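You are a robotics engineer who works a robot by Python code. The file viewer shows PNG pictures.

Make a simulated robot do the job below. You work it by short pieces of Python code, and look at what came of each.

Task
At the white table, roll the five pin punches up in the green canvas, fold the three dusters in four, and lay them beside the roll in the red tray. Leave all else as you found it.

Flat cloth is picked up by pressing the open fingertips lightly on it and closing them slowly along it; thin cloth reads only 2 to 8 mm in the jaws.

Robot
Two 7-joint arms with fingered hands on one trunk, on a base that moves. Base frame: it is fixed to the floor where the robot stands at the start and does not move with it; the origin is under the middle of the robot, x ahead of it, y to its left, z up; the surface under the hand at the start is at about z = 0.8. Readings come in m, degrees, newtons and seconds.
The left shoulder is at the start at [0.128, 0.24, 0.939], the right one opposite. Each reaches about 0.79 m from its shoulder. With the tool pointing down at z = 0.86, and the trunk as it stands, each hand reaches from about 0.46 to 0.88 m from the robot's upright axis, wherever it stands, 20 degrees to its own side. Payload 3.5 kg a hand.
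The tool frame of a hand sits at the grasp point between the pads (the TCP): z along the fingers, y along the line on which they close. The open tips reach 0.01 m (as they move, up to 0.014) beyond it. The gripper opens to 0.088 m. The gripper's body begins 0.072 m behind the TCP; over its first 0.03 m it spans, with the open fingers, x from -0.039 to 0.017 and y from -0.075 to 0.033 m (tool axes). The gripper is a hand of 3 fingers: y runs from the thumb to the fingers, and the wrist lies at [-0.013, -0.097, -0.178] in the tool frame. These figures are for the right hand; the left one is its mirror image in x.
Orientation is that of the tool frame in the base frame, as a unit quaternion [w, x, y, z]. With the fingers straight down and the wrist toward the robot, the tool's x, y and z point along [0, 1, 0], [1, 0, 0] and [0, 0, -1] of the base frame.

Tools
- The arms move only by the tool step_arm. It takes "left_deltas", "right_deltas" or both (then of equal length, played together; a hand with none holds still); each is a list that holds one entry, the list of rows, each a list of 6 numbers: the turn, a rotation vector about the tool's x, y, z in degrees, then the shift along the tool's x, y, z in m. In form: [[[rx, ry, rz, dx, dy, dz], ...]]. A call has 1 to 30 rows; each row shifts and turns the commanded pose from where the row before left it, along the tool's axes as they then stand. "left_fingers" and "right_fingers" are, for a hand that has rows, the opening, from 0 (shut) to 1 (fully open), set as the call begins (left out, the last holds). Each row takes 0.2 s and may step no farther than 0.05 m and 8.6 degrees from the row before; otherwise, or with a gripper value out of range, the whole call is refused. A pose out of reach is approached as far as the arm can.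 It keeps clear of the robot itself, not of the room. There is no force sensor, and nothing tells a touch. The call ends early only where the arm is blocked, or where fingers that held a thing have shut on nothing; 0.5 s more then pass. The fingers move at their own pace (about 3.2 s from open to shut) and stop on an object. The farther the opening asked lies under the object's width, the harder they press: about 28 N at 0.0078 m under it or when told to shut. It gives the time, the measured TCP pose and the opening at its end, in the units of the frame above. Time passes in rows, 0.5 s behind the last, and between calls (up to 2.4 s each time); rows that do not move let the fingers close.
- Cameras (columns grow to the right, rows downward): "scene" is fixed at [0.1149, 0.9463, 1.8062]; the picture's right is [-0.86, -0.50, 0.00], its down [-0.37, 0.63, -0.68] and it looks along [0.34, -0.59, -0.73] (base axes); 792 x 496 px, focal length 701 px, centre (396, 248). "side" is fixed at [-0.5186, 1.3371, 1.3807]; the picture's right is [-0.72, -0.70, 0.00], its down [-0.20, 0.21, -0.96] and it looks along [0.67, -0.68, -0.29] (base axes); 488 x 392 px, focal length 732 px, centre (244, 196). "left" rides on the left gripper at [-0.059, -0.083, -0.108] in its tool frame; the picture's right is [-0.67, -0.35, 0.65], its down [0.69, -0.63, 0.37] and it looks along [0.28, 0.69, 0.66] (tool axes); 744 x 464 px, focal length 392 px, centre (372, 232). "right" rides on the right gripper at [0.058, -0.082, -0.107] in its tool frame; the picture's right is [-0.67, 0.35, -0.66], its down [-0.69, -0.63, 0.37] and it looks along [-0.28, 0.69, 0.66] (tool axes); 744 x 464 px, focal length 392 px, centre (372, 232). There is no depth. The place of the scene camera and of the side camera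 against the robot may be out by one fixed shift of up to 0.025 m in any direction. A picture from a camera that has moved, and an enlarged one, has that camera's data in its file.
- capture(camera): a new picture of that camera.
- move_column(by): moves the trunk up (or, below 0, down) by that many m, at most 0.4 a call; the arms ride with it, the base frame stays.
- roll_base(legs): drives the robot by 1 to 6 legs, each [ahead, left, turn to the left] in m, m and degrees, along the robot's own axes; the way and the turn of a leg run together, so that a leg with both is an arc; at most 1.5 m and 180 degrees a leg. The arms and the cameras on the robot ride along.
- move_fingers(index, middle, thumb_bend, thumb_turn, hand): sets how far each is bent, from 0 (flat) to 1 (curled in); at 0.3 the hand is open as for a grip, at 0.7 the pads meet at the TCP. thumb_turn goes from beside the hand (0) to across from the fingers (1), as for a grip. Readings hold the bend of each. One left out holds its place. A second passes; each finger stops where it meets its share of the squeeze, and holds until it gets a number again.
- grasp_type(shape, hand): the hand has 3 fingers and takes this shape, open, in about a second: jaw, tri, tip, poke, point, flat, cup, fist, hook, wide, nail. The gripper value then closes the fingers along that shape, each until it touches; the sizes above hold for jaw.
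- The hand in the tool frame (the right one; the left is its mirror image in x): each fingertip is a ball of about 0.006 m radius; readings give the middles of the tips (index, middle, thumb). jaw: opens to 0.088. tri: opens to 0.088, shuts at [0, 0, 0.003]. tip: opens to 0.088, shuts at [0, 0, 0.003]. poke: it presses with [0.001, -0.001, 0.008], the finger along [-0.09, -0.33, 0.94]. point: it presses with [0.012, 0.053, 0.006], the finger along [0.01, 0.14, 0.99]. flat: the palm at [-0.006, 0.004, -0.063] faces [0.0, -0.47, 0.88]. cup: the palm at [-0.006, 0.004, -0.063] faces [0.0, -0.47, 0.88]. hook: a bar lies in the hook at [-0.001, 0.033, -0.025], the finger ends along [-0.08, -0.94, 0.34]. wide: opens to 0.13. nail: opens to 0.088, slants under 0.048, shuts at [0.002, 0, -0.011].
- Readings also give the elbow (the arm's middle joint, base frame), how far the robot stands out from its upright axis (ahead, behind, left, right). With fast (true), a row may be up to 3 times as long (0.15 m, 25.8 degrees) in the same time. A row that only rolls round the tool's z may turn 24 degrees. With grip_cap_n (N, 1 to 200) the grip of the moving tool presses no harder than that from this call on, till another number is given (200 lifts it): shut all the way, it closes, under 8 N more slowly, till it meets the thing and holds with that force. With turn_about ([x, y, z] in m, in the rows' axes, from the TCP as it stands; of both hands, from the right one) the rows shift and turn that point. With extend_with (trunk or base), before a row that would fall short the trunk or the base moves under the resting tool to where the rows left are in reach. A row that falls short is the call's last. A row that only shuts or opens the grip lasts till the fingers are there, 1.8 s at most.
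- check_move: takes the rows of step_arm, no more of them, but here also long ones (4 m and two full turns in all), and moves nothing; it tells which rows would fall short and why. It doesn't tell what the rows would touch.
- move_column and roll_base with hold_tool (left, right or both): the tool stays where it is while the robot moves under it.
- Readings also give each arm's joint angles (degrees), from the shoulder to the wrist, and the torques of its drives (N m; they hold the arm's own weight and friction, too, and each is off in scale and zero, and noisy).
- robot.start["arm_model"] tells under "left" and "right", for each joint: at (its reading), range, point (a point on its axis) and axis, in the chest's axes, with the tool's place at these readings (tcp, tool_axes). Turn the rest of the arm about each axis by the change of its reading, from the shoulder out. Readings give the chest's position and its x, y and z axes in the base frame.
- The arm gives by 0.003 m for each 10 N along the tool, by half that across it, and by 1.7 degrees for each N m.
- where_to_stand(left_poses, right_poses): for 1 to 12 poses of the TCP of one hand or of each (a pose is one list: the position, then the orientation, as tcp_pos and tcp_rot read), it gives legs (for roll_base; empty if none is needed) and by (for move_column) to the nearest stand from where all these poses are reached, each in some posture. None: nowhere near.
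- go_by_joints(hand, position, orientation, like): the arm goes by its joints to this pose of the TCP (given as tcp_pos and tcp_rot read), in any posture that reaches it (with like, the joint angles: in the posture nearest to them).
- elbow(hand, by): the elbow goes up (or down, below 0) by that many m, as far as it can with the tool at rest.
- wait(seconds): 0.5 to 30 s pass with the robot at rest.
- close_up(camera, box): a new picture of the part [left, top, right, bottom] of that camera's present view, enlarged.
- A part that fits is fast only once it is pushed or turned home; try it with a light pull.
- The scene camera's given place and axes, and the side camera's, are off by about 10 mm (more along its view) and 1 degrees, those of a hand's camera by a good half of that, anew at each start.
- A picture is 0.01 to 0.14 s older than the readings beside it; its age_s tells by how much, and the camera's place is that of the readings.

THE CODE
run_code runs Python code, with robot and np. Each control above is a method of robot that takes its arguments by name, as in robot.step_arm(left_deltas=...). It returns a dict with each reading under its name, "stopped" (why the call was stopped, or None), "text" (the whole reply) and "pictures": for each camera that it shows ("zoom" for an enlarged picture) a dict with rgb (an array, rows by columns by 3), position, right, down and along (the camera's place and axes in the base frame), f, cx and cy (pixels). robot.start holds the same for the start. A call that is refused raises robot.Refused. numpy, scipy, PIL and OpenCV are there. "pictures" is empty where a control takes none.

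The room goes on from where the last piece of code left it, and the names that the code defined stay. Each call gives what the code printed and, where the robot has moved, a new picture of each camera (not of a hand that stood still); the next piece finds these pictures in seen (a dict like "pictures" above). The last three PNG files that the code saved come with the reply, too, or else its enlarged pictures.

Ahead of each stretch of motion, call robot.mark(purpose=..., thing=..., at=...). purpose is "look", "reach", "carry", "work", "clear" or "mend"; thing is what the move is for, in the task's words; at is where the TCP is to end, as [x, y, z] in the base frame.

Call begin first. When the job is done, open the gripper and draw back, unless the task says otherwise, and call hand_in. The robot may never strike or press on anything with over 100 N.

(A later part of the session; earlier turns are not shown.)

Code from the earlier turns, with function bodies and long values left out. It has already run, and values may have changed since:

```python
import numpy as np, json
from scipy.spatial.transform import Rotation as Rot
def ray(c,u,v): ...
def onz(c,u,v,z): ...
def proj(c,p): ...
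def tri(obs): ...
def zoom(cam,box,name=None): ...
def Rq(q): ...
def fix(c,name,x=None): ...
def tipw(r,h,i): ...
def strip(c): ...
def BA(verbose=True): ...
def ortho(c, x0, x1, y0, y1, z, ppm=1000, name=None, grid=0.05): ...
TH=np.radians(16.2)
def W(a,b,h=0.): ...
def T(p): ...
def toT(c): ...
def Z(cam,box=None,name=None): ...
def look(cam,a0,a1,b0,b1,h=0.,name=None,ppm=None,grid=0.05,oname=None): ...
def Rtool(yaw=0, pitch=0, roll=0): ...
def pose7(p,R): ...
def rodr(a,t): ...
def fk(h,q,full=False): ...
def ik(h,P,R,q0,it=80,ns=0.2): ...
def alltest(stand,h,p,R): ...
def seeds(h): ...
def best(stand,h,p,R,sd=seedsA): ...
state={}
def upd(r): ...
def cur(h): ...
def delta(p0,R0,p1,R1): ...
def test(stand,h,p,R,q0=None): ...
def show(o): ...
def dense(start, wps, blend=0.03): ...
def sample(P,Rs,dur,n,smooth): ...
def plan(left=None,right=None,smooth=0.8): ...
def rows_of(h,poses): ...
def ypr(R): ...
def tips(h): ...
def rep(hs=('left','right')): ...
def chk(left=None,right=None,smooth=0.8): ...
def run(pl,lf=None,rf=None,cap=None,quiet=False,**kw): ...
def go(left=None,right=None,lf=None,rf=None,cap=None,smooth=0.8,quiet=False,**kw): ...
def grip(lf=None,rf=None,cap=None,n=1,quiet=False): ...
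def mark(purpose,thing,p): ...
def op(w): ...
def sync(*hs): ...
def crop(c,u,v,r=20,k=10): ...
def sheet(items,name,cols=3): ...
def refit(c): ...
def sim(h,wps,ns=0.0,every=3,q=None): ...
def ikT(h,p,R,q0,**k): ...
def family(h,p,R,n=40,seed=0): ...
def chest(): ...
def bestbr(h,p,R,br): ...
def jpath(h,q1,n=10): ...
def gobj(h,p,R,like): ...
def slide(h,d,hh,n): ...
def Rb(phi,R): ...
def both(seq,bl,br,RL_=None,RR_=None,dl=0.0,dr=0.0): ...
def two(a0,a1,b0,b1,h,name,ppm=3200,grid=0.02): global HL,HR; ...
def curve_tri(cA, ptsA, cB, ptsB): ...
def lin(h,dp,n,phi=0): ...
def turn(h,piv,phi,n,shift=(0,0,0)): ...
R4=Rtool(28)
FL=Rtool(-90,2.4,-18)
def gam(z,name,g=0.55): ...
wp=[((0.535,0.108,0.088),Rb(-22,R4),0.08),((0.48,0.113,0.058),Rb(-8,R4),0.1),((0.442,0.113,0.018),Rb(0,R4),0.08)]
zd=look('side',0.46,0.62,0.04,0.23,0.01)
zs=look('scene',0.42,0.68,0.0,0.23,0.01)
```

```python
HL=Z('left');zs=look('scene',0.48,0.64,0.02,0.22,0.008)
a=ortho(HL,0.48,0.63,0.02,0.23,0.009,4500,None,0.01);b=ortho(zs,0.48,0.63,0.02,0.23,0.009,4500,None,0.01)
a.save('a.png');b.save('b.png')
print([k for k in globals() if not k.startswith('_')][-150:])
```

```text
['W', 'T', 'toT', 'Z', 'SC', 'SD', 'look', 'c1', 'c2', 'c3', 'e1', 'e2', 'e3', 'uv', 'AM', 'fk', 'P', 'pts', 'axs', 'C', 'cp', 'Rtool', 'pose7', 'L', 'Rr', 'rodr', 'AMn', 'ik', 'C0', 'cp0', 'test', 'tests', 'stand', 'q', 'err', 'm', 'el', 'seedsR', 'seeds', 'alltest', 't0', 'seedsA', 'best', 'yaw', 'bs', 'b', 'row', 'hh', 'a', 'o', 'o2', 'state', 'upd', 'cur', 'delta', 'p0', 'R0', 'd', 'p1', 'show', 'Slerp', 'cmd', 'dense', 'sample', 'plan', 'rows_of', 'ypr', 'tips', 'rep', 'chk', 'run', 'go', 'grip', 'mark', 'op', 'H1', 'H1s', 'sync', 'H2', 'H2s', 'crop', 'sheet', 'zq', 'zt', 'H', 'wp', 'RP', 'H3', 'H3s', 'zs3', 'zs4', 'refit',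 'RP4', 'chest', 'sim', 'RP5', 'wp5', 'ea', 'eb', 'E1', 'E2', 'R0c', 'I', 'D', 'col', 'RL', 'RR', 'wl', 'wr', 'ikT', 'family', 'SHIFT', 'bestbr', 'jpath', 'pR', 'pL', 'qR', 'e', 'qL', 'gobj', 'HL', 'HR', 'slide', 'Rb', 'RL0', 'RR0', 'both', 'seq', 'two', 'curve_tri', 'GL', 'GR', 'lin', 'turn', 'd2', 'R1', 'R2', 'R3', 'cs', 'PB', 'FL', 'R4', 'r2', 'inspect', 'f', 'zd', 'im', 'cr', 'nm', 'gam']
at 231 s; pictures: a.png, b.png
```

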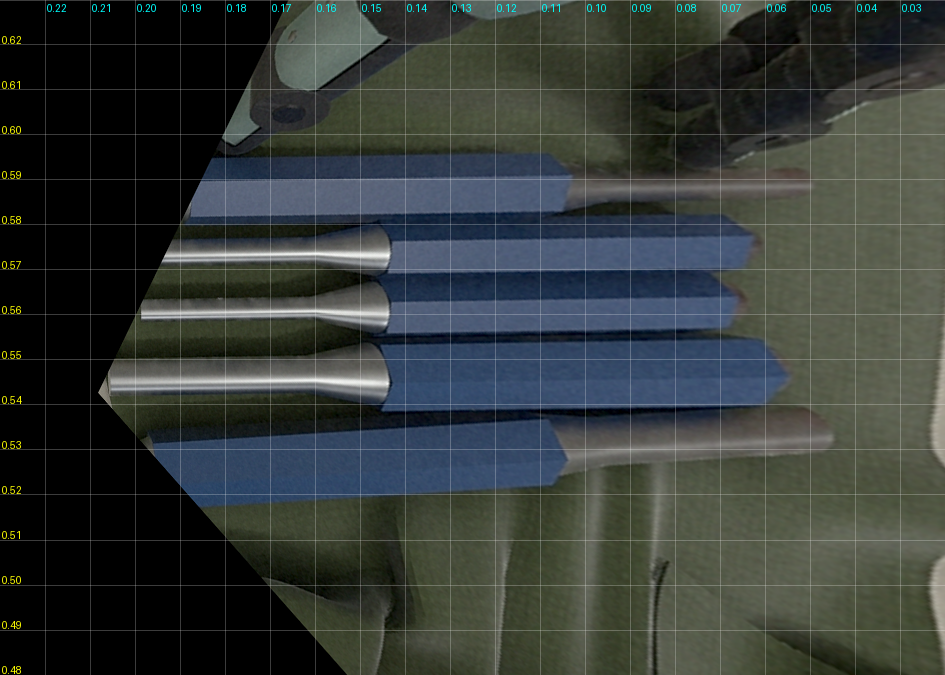

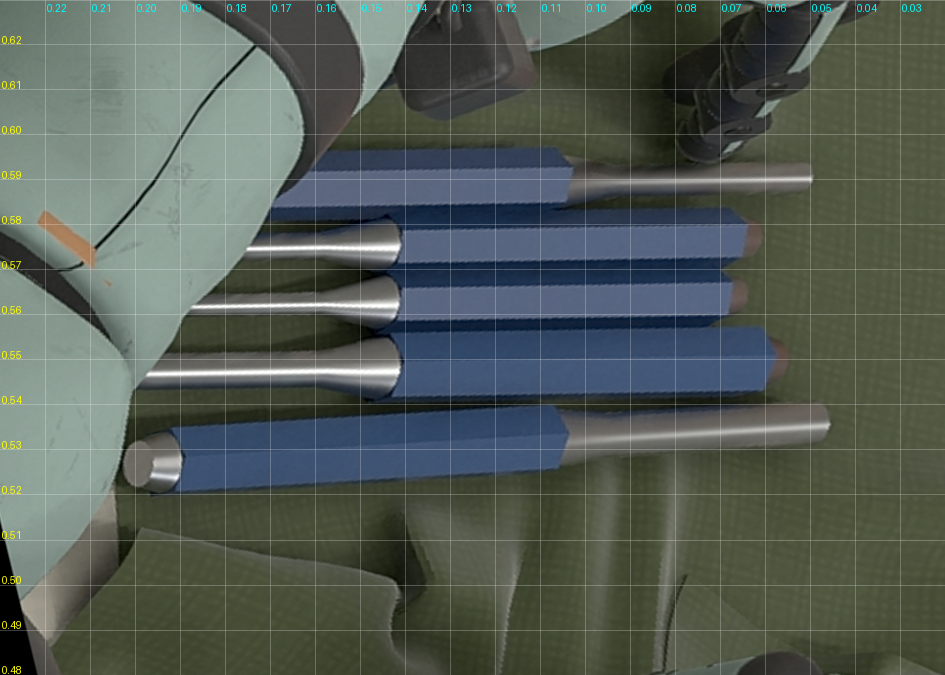

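```python
print(state['left_fingertips'])
th=np.array([0,-0.05,0.001])
RT=Rtool(-90,16,-14)
def tp(pt,R,tip=th): return tuple(np.array(pt)-R@tip)
wl=[((0.606,0.128,0.035),FL,0.08),(tp((0.545,0.222,0.032),RT),RT,0.15),(tp((0.5255,0.222,0.0095),RT),RT,0.06)]
wl2=[(tp((0.5272,0.1875,0.0095),RT),RT,0.04)]
r=chk(left=wl+wl2)
print(sim('left',wl+wl2) if False else '')
for p,R,s in wl[1:]+wl2:
    p=np.array(p);print(np.round(p,4),'idx',np.round(p+R@np.array([-0.005,0.049,0.002]),3),'cam',np.round(p+R@np.array([-0.059,-0.083,-0.108]),3),'wrist',np.round(p+R@np.array([0.013,-0.097,-0.178]),3))
```

```text
[[-0.005, 0.0492, 0.0014], [0.009, 0.0501, 0.003], [-0.0001, -0.0504, 0.0013]]
6 rows: every row is in reach
left fingertips at the last pose, as now bent (base frame): [[0.476, 0.234, 0.837], [0.489, 0.236, 0.833], [0.454, 0.328, 0.809]]

[0.5452 0.1742 0.0467] idx [0.54  0.127 0.06 ] cam [0.514 0.287 0.138] wrist [0.601 0.314 0.183]
[0.5257 0.1742 0.0242] idx [0.52  0.127 0.037] cam [0.495 0.287 0.116] wrist [0.581 0.314 0.16 ]
[0.5274 0.1397 0.0242] idx [0.522 0.092 0.037] cam [0.496 0.252 0.116] wrist [0.583 0.28  0.16 ]
at 231 s; pictures: scene, side
```

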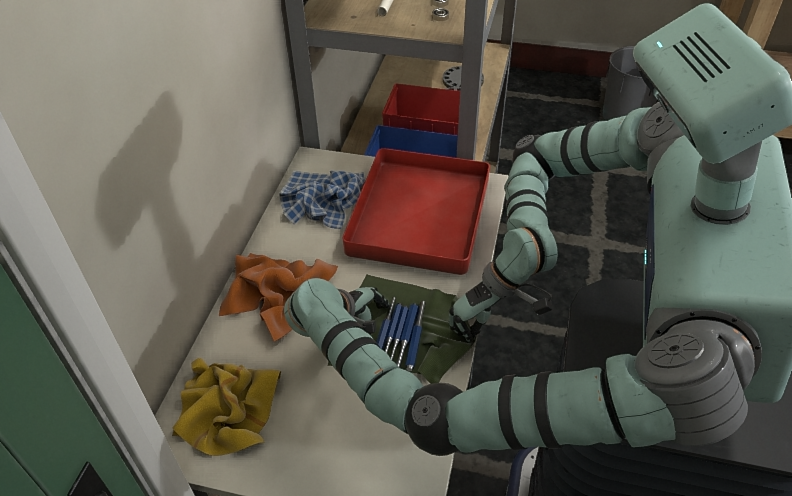

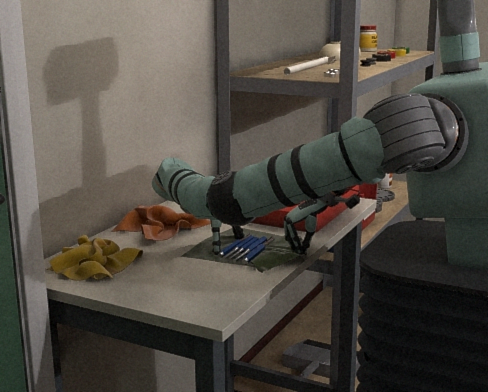

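```python
print(len(plan(left=wl)['left']))
```

```text
5
at 231 s; pictures: none, as the robot has not moved
```

```python
wl=[((0.606,0.128,0.037),FL,0.015),(tp((0.540,0.224,0.032),RT),RT,0.03),(tp((0.5255,0.221,0.0098),RT),RT,0.012)]
mark('reach','rear pin punch',wl[-1][0])
go(left=wl)
zd=look('side',0.49,0.60,0.15,0.24,0.01);gam(zd,'d.png')
zs=look('scene',0.49,0.60,0.12,0.24,0.01);gam(zs,'s.png')
HL=Z('left');ortho(HL,0.48,0.61,0.10,0.25,0.009,5000,'a.png',0.01)
```

```text
left p [ 0.4159 -0.2942 -0.2174] ypr [  75.1   -4.4 -176.1] off [-109.9 -467.4 -241.9] w 0.0809 el [ 0.13 -0.53 -0.37] q [ 50  40 -46  90 125 -75 -29]
    tips [[0.4238, -0.2454, -0.2195], [0.439, -0.2484, -0.2197], [0.403, -0.3426, -0.2122]] bend [0.31, 0.3, 0.34, 0.97]
at 235 s; pictures: scene, left, side, d.png, s.png, a.png
```

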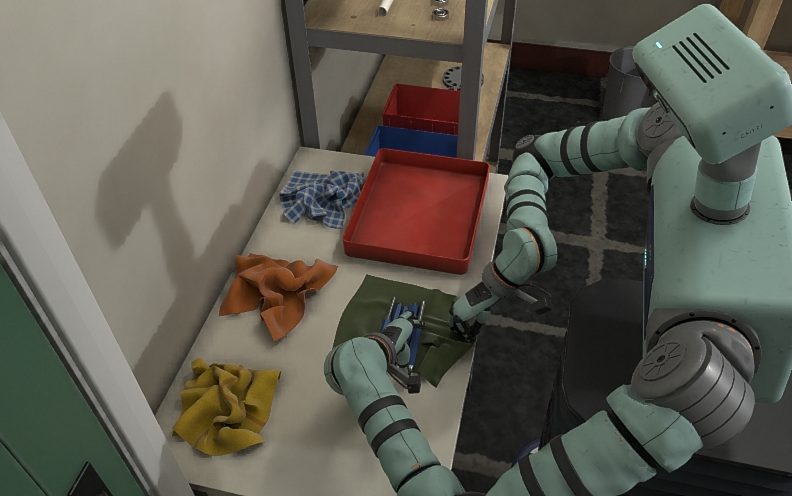

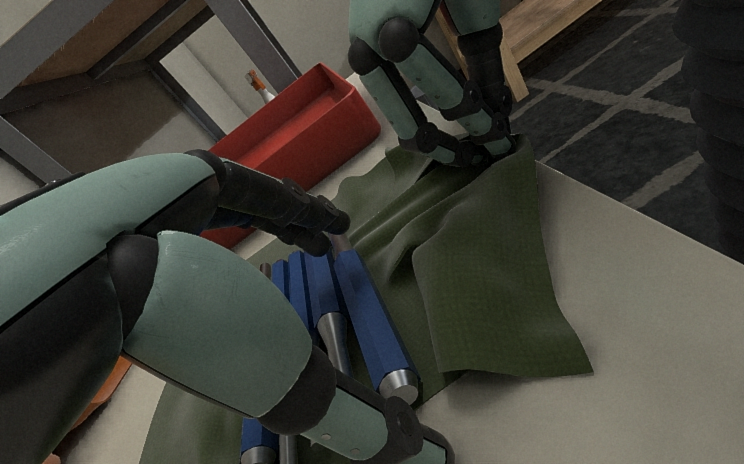

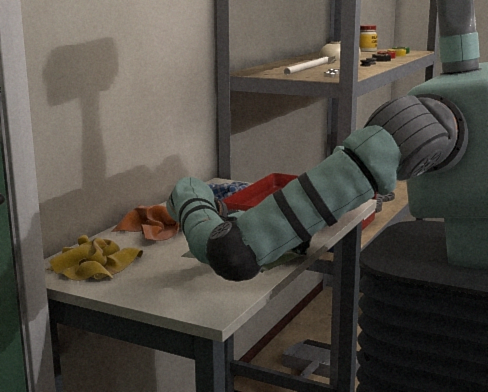

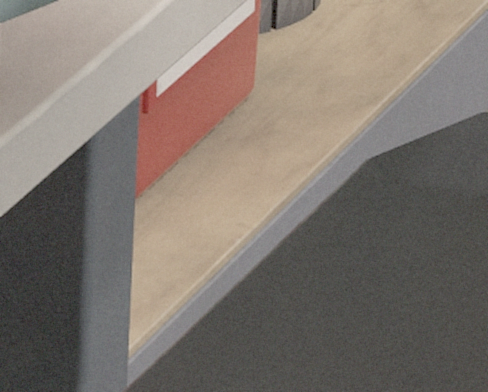

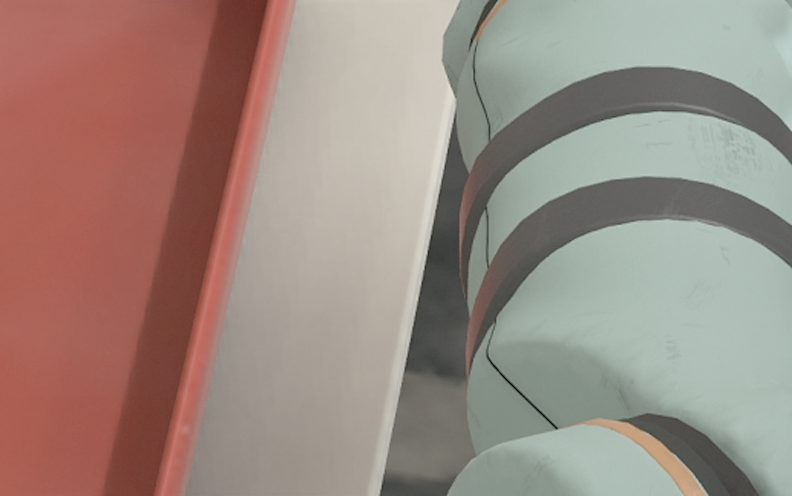

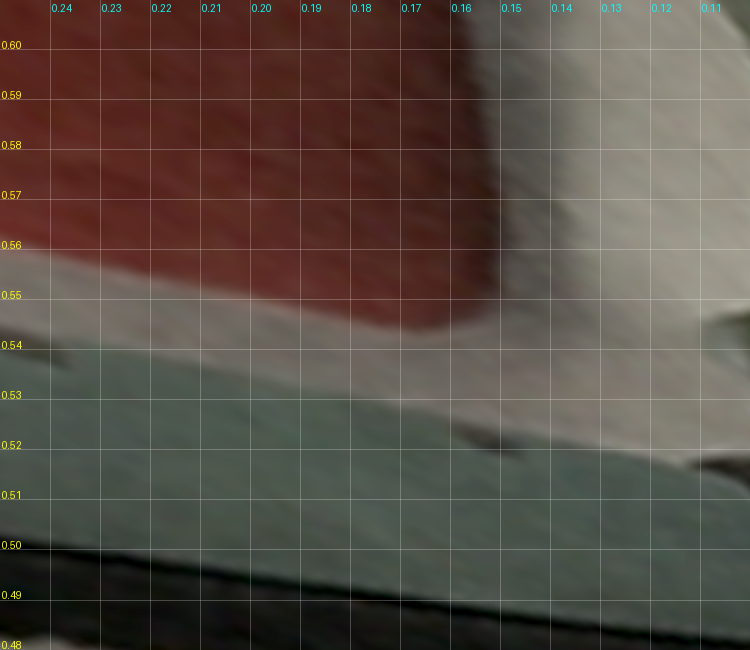

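```python
RPU=RT.copy()
print(TH)
ang=TH if abs(TH)<1 else np.radians(TH)
RT=Rot.from_euler('z',ang).as_matrix()
def tp(pt,R,tip=(0,-0.05,0.001)): return tuple(np.array(pt)-R@np.array(tip))
rep()
zs=look('scene',0.49,0.60,0.12,0.24,0.01);gam(zs,'s.png')
HL=Z('left');ortho(HL,0.48,0.61,0.10,0.25,0.009,5000,'a.png',0.01)
print(onz(HL,402,393,0.0085))
```

```text
0.2827433388230814
left p [0.5254 0.1735 0.025 ] ypr [-90.1  16.2 -14. ] off [-0.4  0.3  0.5] w 0.0809 el [0.37 0.51 0.17] q [ 50  40 -46  90 125 -75 -29]
    tips [[0.5201, 0.1262, 0.0385], [0.535, 0.124, 0.0344], [0.525, 0.2216, 0.0098]] bend [0.31, 0.3, 0.34, 0.97]
right p [0.4419 0.1133 0.0174] ypr [28.  -0.1 -0.2] off [-0.1  0.3 -0.6] w 0.0 el [ 0.37 -0.23  0.16] q [  52   36  -70  132   52 -106  100]
    tips [[0.4399, 0.1192, 0.0148], [0.4456, 0.1046, 0.0135], [0.4363, 0.1095, 0.0135]] bend [0.71, 0.71, 0.7, 1.0]
[0.5256 0.1997 0.0085]
at 238 s; pictures: s.png, a.png
```

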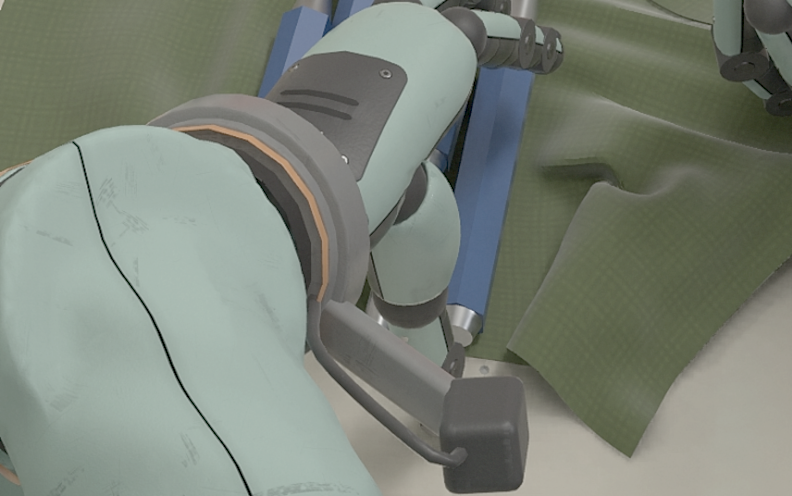

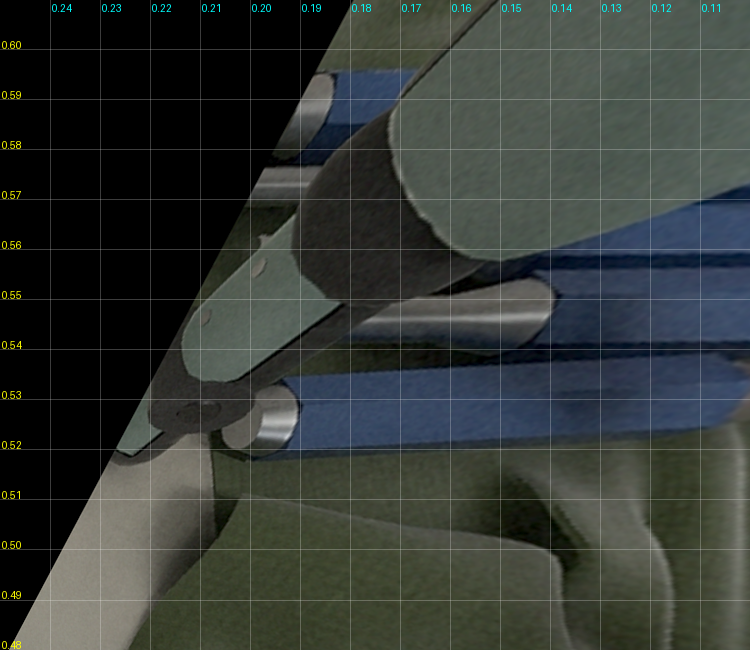

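```python
p=tp((0.5275,0.1845,0.0096),RPU)
mark('work','rear pin punch',p)
go(left=[(p,RPU,0.007)])
HL=Z('left');ortho(HL,0.48,0.61,0.0,0.22,0.009,4200,'a.png',0.01)
zs=look('scene',0.48,0.64,0.0,0.22,0.008);gam(zs,'s.png')
```

```text
left p [0.5276 0.1367 0.0238] ypr [-90.1  16.2 -14. ] off [-0.1  0.  -0.5] w 0.0802 el [0.38 0.49 0.16] q [ 52  35 -48  88 122 -73 -27]
    tips [[0.5224, 0.0894, 0.0373], [0.5372, 0.0872, 0.0332], [0.5273, 0.1846, 0.0089]] bend [0.31, 0.3, 0.35, 0.97]
at 241 s; pictures: scene, left, side, a.png, s.png
```

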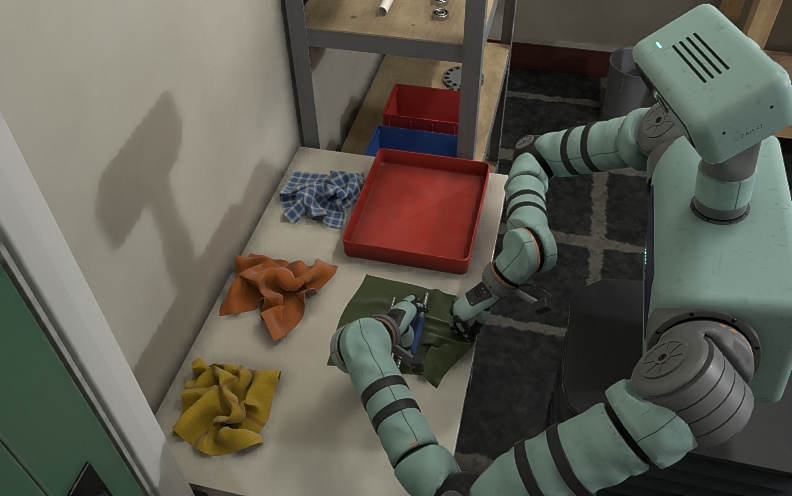

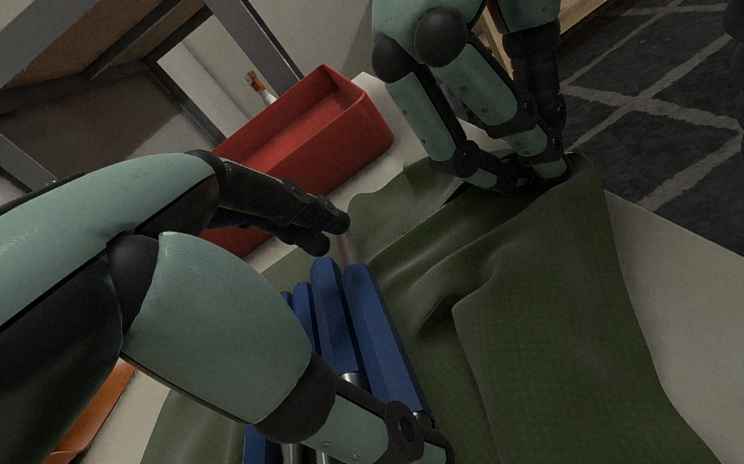

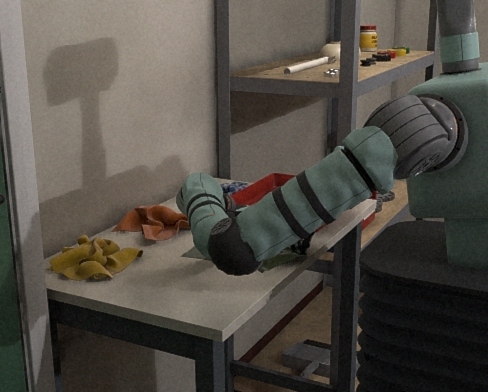

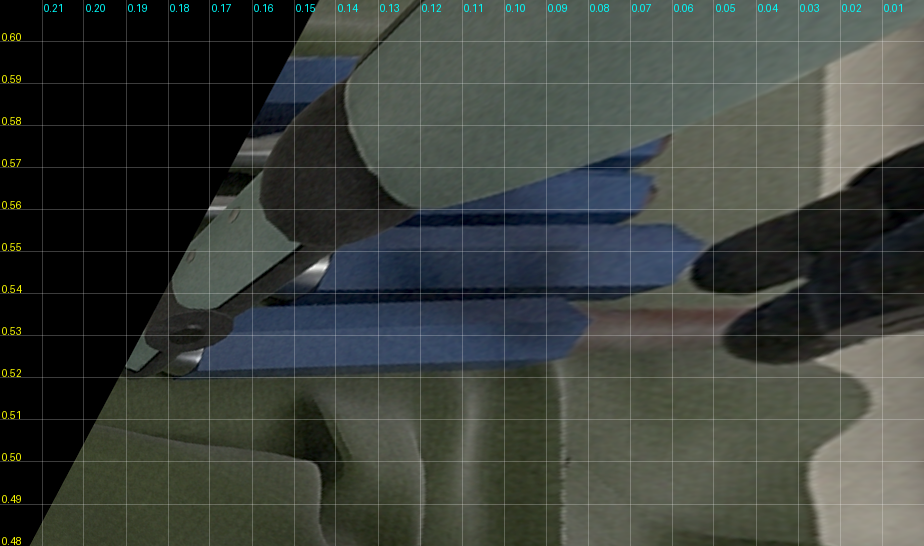

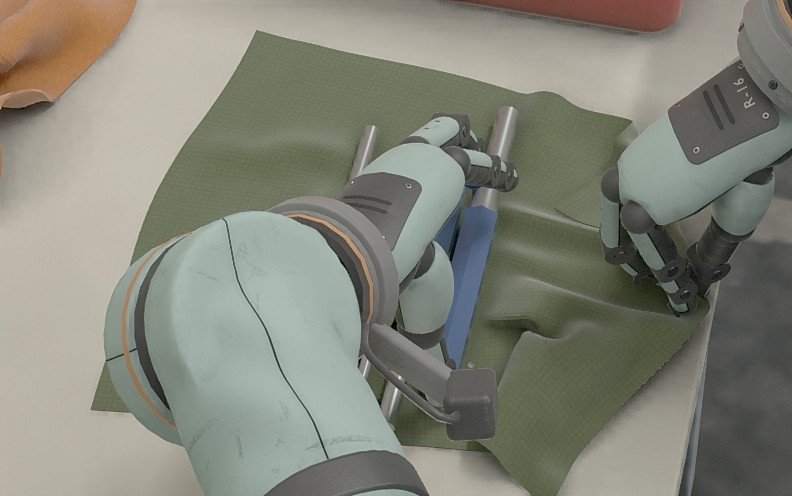

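```python
FL=Rtool(-90,1.5,-18)
mark('reach','green canvas',(0.606,0.127,0.0105))
go(left=[(tp((0.529,0.192,0.032),RPU),RPU,0.012),((0.600,0.129,0.042),FL,0.025),((0.6065,0.127,0.019),FL,0.012)],lf=op(0.05))
print(state['left_fingertips'])
HL=Z('left');ortho(HL,0.50,0.63,0.0,0.22,0.009,4200,'a.png',0.01)
```

```text
left p [0.6065 0.1266 0.0189] ypr [-90.3   1.5 -17.9] off [ 0.  -0.4 -0.1] w 0.0513 el [0.44 0.4  0.22] q [ 71  22 -55  55 128 -88 -25]
    tips [[0.6013, 0.0959, 0.0182], [0.6146, 0.0954, 0.0138], [0.606, 0.1584, 0.0147]] bend [0.47, 0.47, 0.46, 1.0]
[[-0.0044, 0.0307, 0.003], [0.0096, 0.031, 0.0031], [0.0004, -0.0319, 0.0034]]
at 244 s; pictures: scene, left, side, a.png
```

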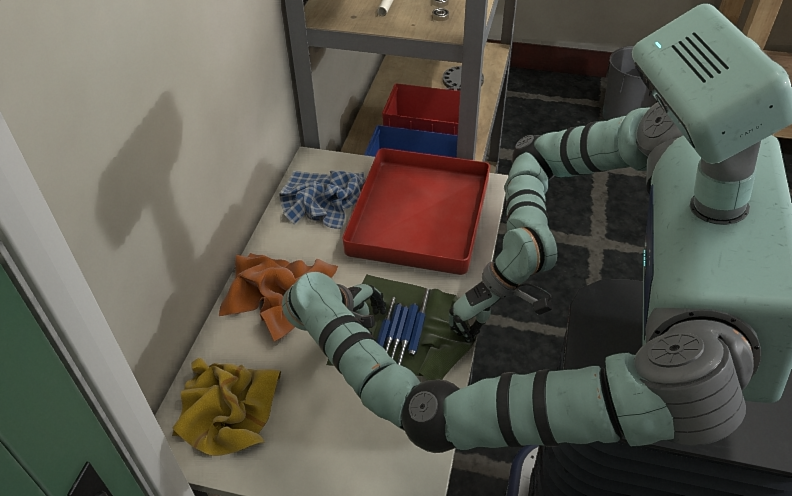

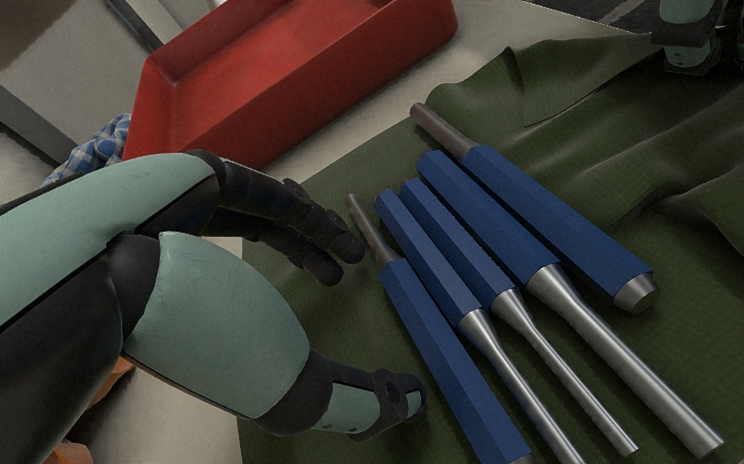

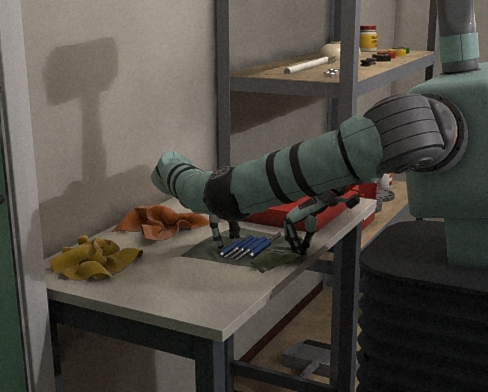

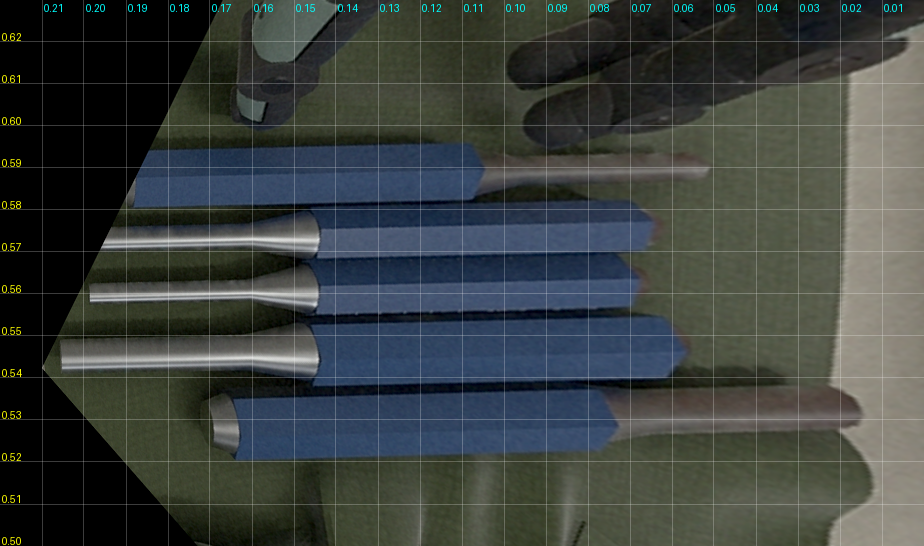

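```python
mark('work','green canvas',(0.503,0.111,0.100))
go(left=[((0.6045,0.127,0.009),FL,0.005)])
wp=[((0.462,0.112,0.062),Rb(-8,R4),0.02),((0.490,0.111,0.088),Rb(-15,R4),0.012),((0.503,0.111,0.100),Rb(-18,R4),0.006)]
go(right=wp)
zd=look('side',0.48,0.62,0.04,0.23,0.02);gam(zd,'d.png')
gam(Z('left'),'l.png')
```

```text
left p [0.6054 0.1263 0.0114] ypr [-90.    1.9 -17.8] off [ 0.9 -0.7  2.4] w 0.0513 el [0.44 0.4  0.21] q [ 70  22 -54  55 127 -87 -26]
    tips [[0.6003, 0.0956, 0.0109], [0.6134, 0.0939, 0.0062], [0.6047, 0.1581, 0.007]] bend [0.47, 0.48, 0.46, 1.0]
right p [0.5029 0.1111 0.0989] ypr [29.4 15.9 -9. ] off [-0.1  0.1 -1.1] w 0.0 el [ 0.4  -0.23  0.19] q [  59   38  -66  135   46 -110   99]
    tips [[0.5018, 0.117, 0.0958], [0.5077, 0.1024, 0.0964], [0.4988, 0.1073, 0.0935]] bend [0.71, 0.71, 0.7, 1.0]
at 248 s; pictures: scene, right, left, side, d.png, l.png
```

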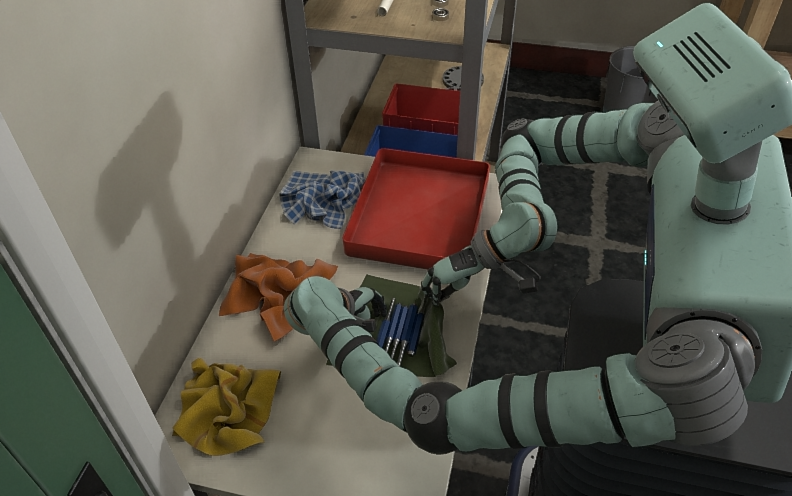

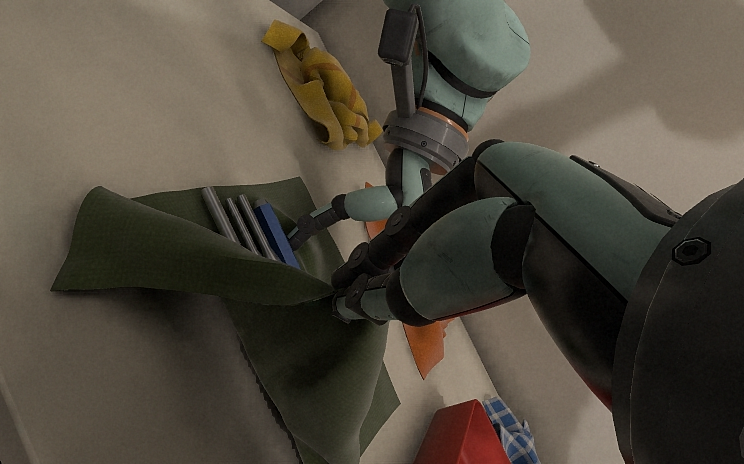

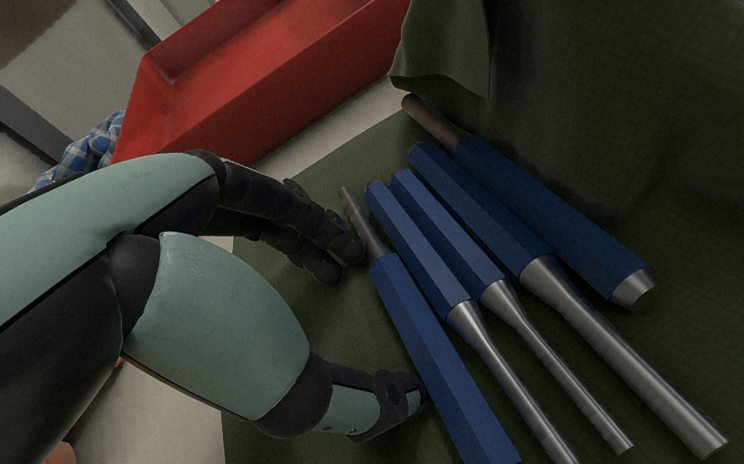

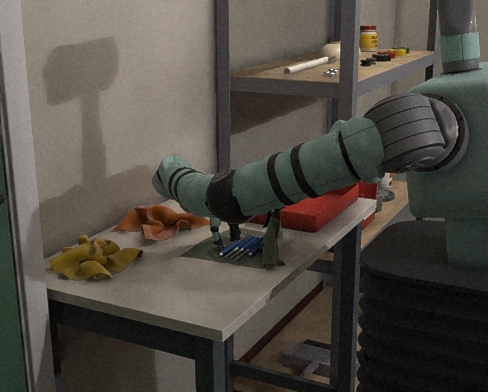

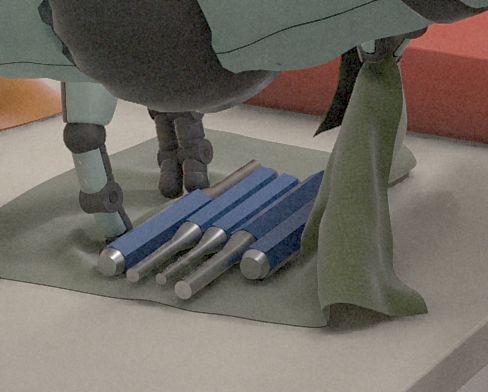

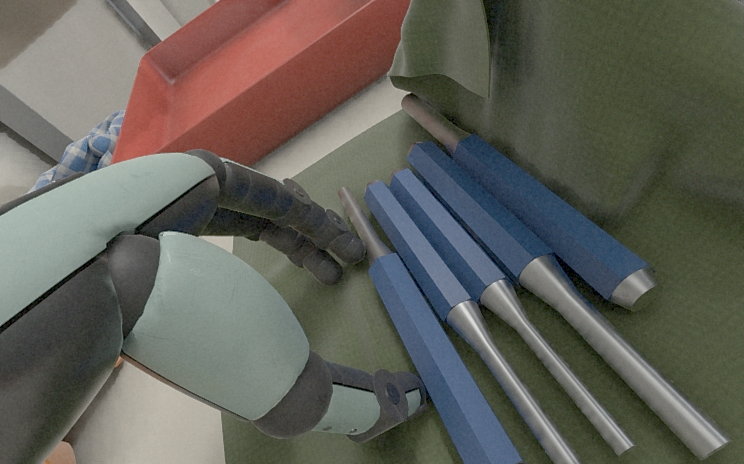

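```python
mark('work','green canvas',(0.510,0.111,0.115))
go(right=[((0.510,0.111,0.115),Rb(-20,R4),0.005)])
zd=look('side',0.48,0.62,0.04,0.23,0.02);gam(zd,'d.png')
gam(Z('left'),'l.png')
```

```text
right p [0.5095 0.1109 0.1141] ypr [29.7 17.4 -9.9] off [-0.5 -0.1 -0.9] w 0.0 el [ 0.4  -0.22  0.2 ] q [  60   38  -64  136   47 -112   98]
    tips [[0.5085, 0.1167, 0.111], [0.5143, 0.1021, 0.1118], [0.5056, 0.1071, 0.1085]] bend [0.71, 0.71, 0.7, 1.0]
at 250 s; pictures: scene, right, left, side, d.png, l.png
```

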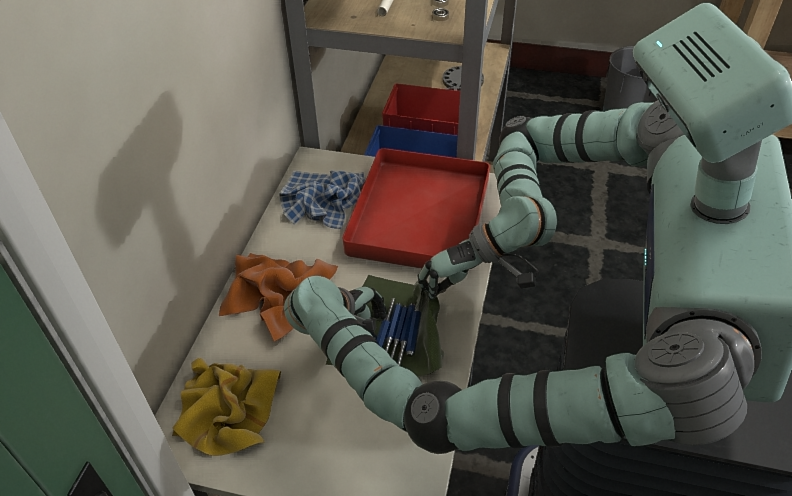

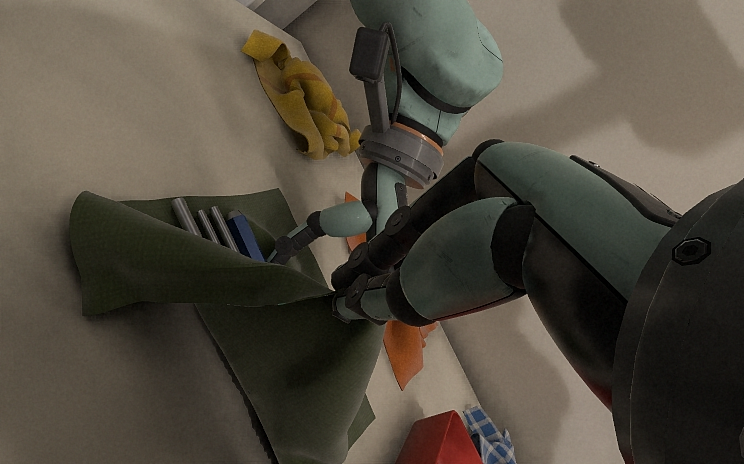

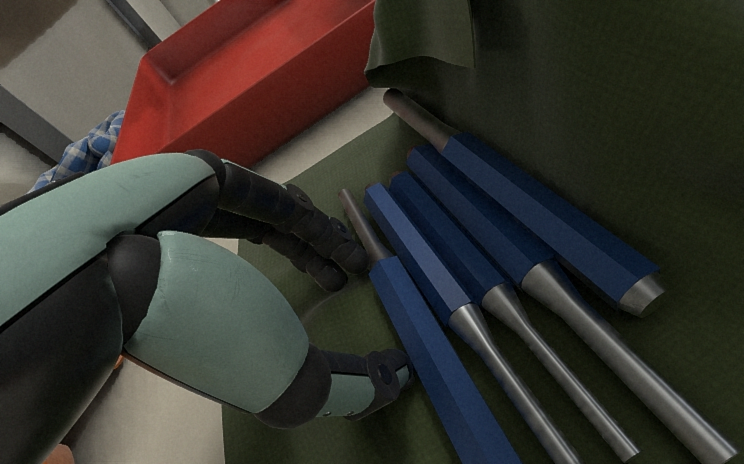

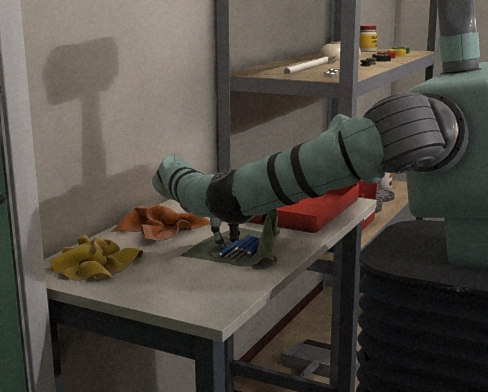

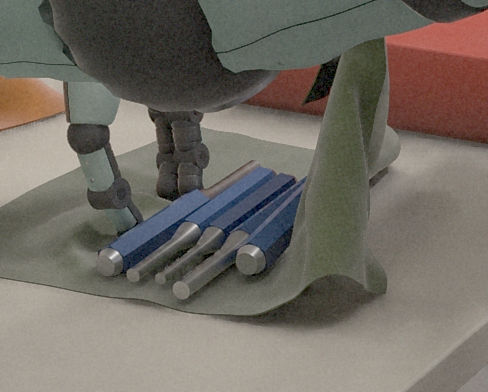

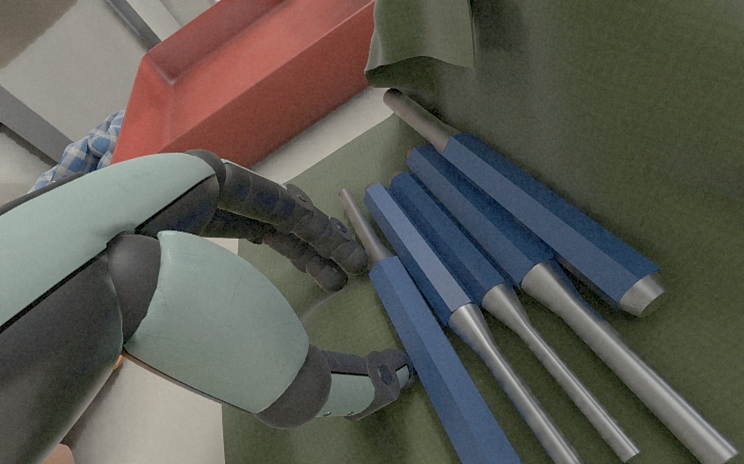

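```python
mark('work','green canvas',(0.532,0.111,0.127))
go(right=[((0.532,0.111,0.127),Rb(-26,R4),0.005)])
rep(['left'])
zd=look('side',0.48,0.62,0.04,0.23,0.02);gam(zd,'d.png')
gam(Z('left'),'l.png')
```

```text
right p [0.5319 0.1112 0.1257] ypr [ 30.9  22.8 -13.1] off [-0.1  0.2 -1.3] w 0.0 el [ 0.4  -0.23  0.2 ] q [  61   39  -65  134   40 -108   96]
    tips [[0.5312, 0.1171, 0.1225], [0.537, 0.1025, 0.1239], [0.5286, 0.1074, 0.1197]] bend [0.71, 0.71, 0.7, 1.0]
left p [0.605  0.1255 0.0115] ypr [-90.    2.  -17.8] off [ 0.5 -1.5  2.5] w 0.0391 el [0.44 0.4  0.21] q [ 70  22 -54  55 127 -87 -26]
    tips [[0.5988, 0.0999, 0.0106], [0.612, 0.0997, 0.0063], [0.6043, 0.1502, 0.0083]] bend [0.53, 0.52, 0.52, 1.0]
at 252 s; pictures: scene, right, side, d.png, l.png
```

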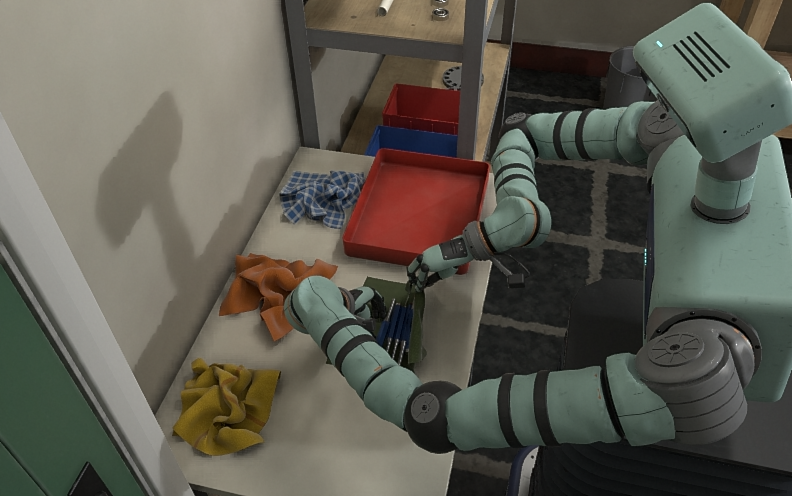

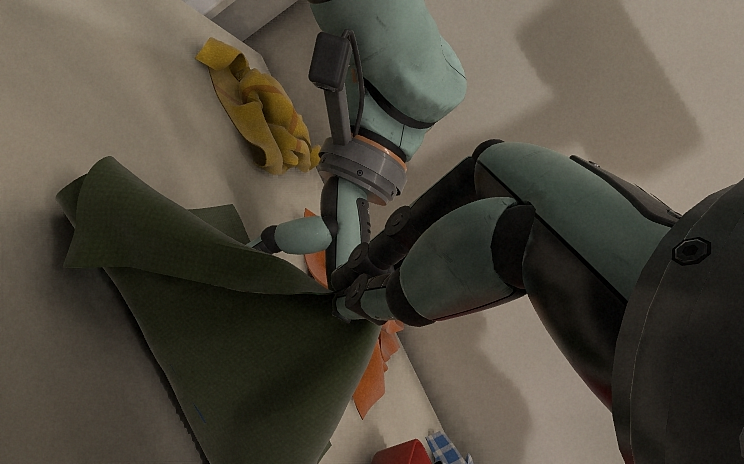

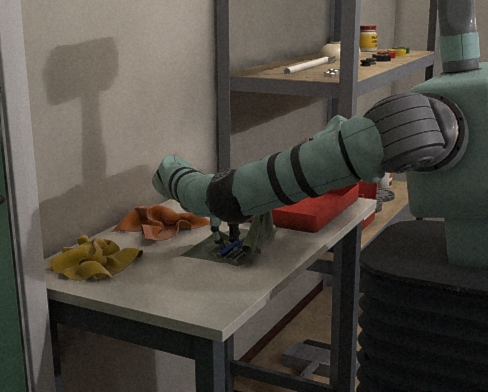

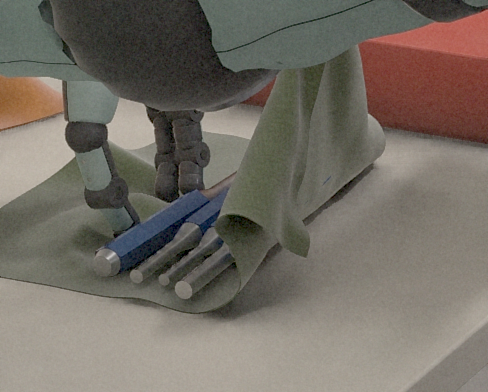

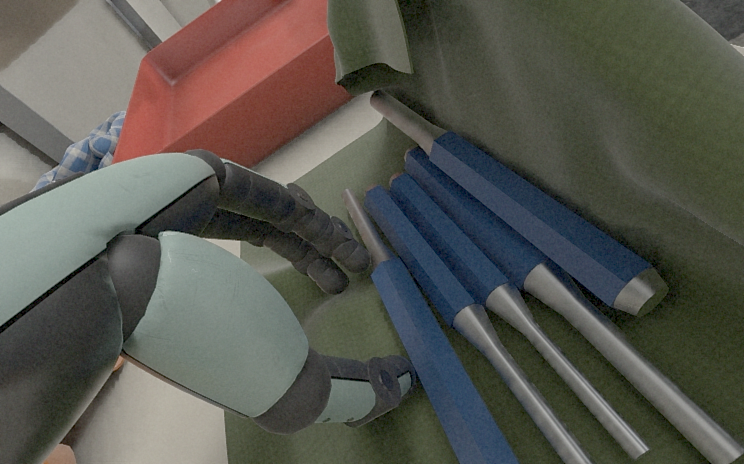

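```python
zs=look('scene',0.50,0.62,0.0,0.22,0.012);gam(zs,'s.png',0.5)
HL=Z('left')
for h in (0.010,0.014,0.018,0.022,0.026): print(h,onz(HL,652,297,h),onz(HL,378,100,h))
zs2=look('scene',0.5,0.70,-0.02,0.24,0.0);gam(zs2,'s2.png',0.6)
```

```text
0.01 [0.5293 0.1718 0.01  ] [ 0.5458 -0.001   0.01  ]
0.014 [0.5309 0.1732 0.014 ] [0.5468 0.0063 0.014 ]
0.018 [0.5325 0.1746 0.018 ] [0.5479 0.0137 0.018 ]
0.022 [0.5341 0.1759 0.022 ] [0.5489 0.021  0.022 ]
0.026 [0.5358 0.1773 0.026 ] [0.55   0.0283 0.026 ]
at 252 s; pictures: s.png, s2.png
```

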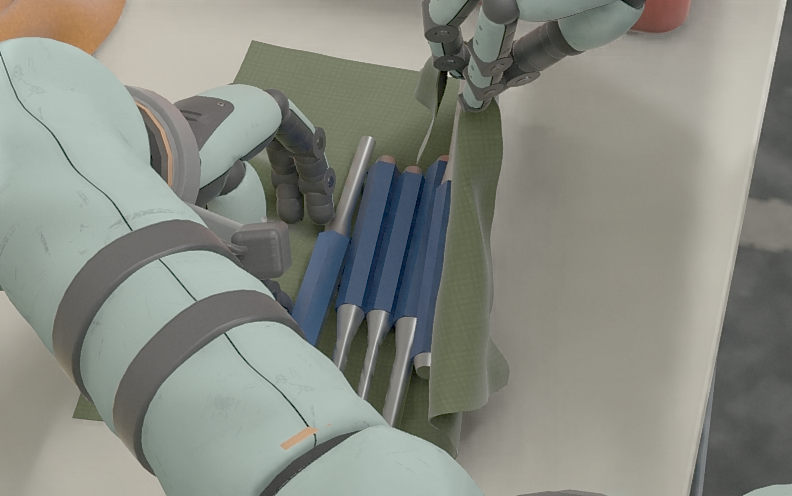

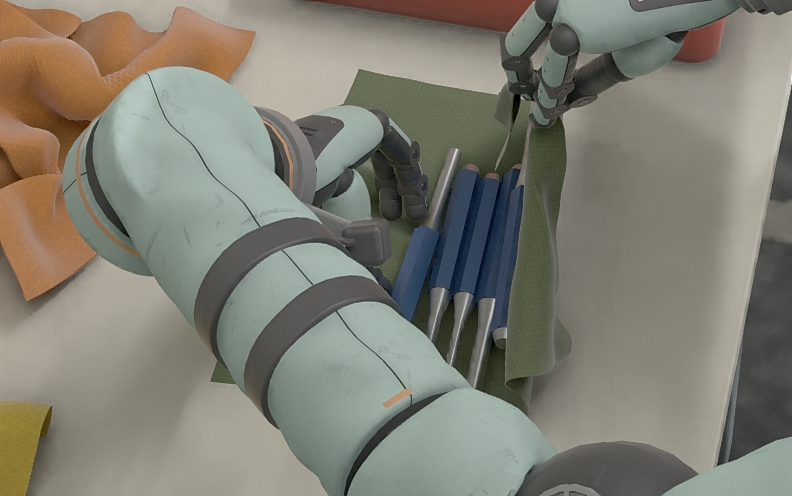

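```python
print(tri([(HL,652,297),(zs,425,374)]))
print(tri([(HL,437,145),(zs,452,187)]))
print(onz(zs2,359,69,0.001),onz(zs2,211,381,0.001))
for nm,(u,v) in dict(P2=(366,138),P4=(386,160),P5=(412,170),P3=(443,160)).items(): print(nm,onz(zs,u,v,0.008))
```

```text
(array([0.5353, 0.1772, 0.0233]), array([0.0009, 0.0009]))
(array([0.5458, 0.0863, 0.0269]), array([0.0003, 0.0003]))
[0.6566 0.0046 0.001 ] [0.6718 0.2165 0.001 ]
P2 [0.5915 0.0534 0.008 ]
P4 [0.5802 0.0633 0.008 ]
P5 [0.5681 0.066  0.008 ]
P3 [0.5564 0.0576 0.008 ]
at 252 s; pictures: none, as the robot has not moved
```

```python
mark('work','green canvas',(0.568,0.110,0.128))
go(right=[((0.568,0.110,0.128),Rb(-33,R4),0.006)])
rep(['left'])
zd=look('side',0.48,0.62,0.04,0.23,0.02);gam(zd,'d.png')
gam(Z('left'),'l.png')
```

```text
right p [0.5674 0.1101 0.1268] ypr [ 32.5  28.7 -16.9] off [-0.6  0.1 -1.2] w 0.0 el [ 0.41 -0.23  0.21] q [ 63  41 -68 129  28 -98  93]
    tips [[0.5672, 0.1159, 0.1235], [0.5727, 0.1013, 0.1256], [0.5649, 0.1063, 0.1205]] bend [0.71, 0.71, 0.7, 1.0]
left p [0.6055 0.1253 0.0119] ypr [-90.1   2.  -17.7] off [ 1.  -1.7  2.9] w 0.0391 el [0.44 0.4  0.21] q [ 70  22 -54  55 127 -87 -26]
    tips [[0.5992, 0.0998, 0.011], [0.6125, 0.0995, 0.0067], [0.6051, 0.1511, 0.0087]] bend [0.53, 0.52, 0.51, 1.0]
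at 255 s; pictures: scene, right, side, d.png, l.png
```

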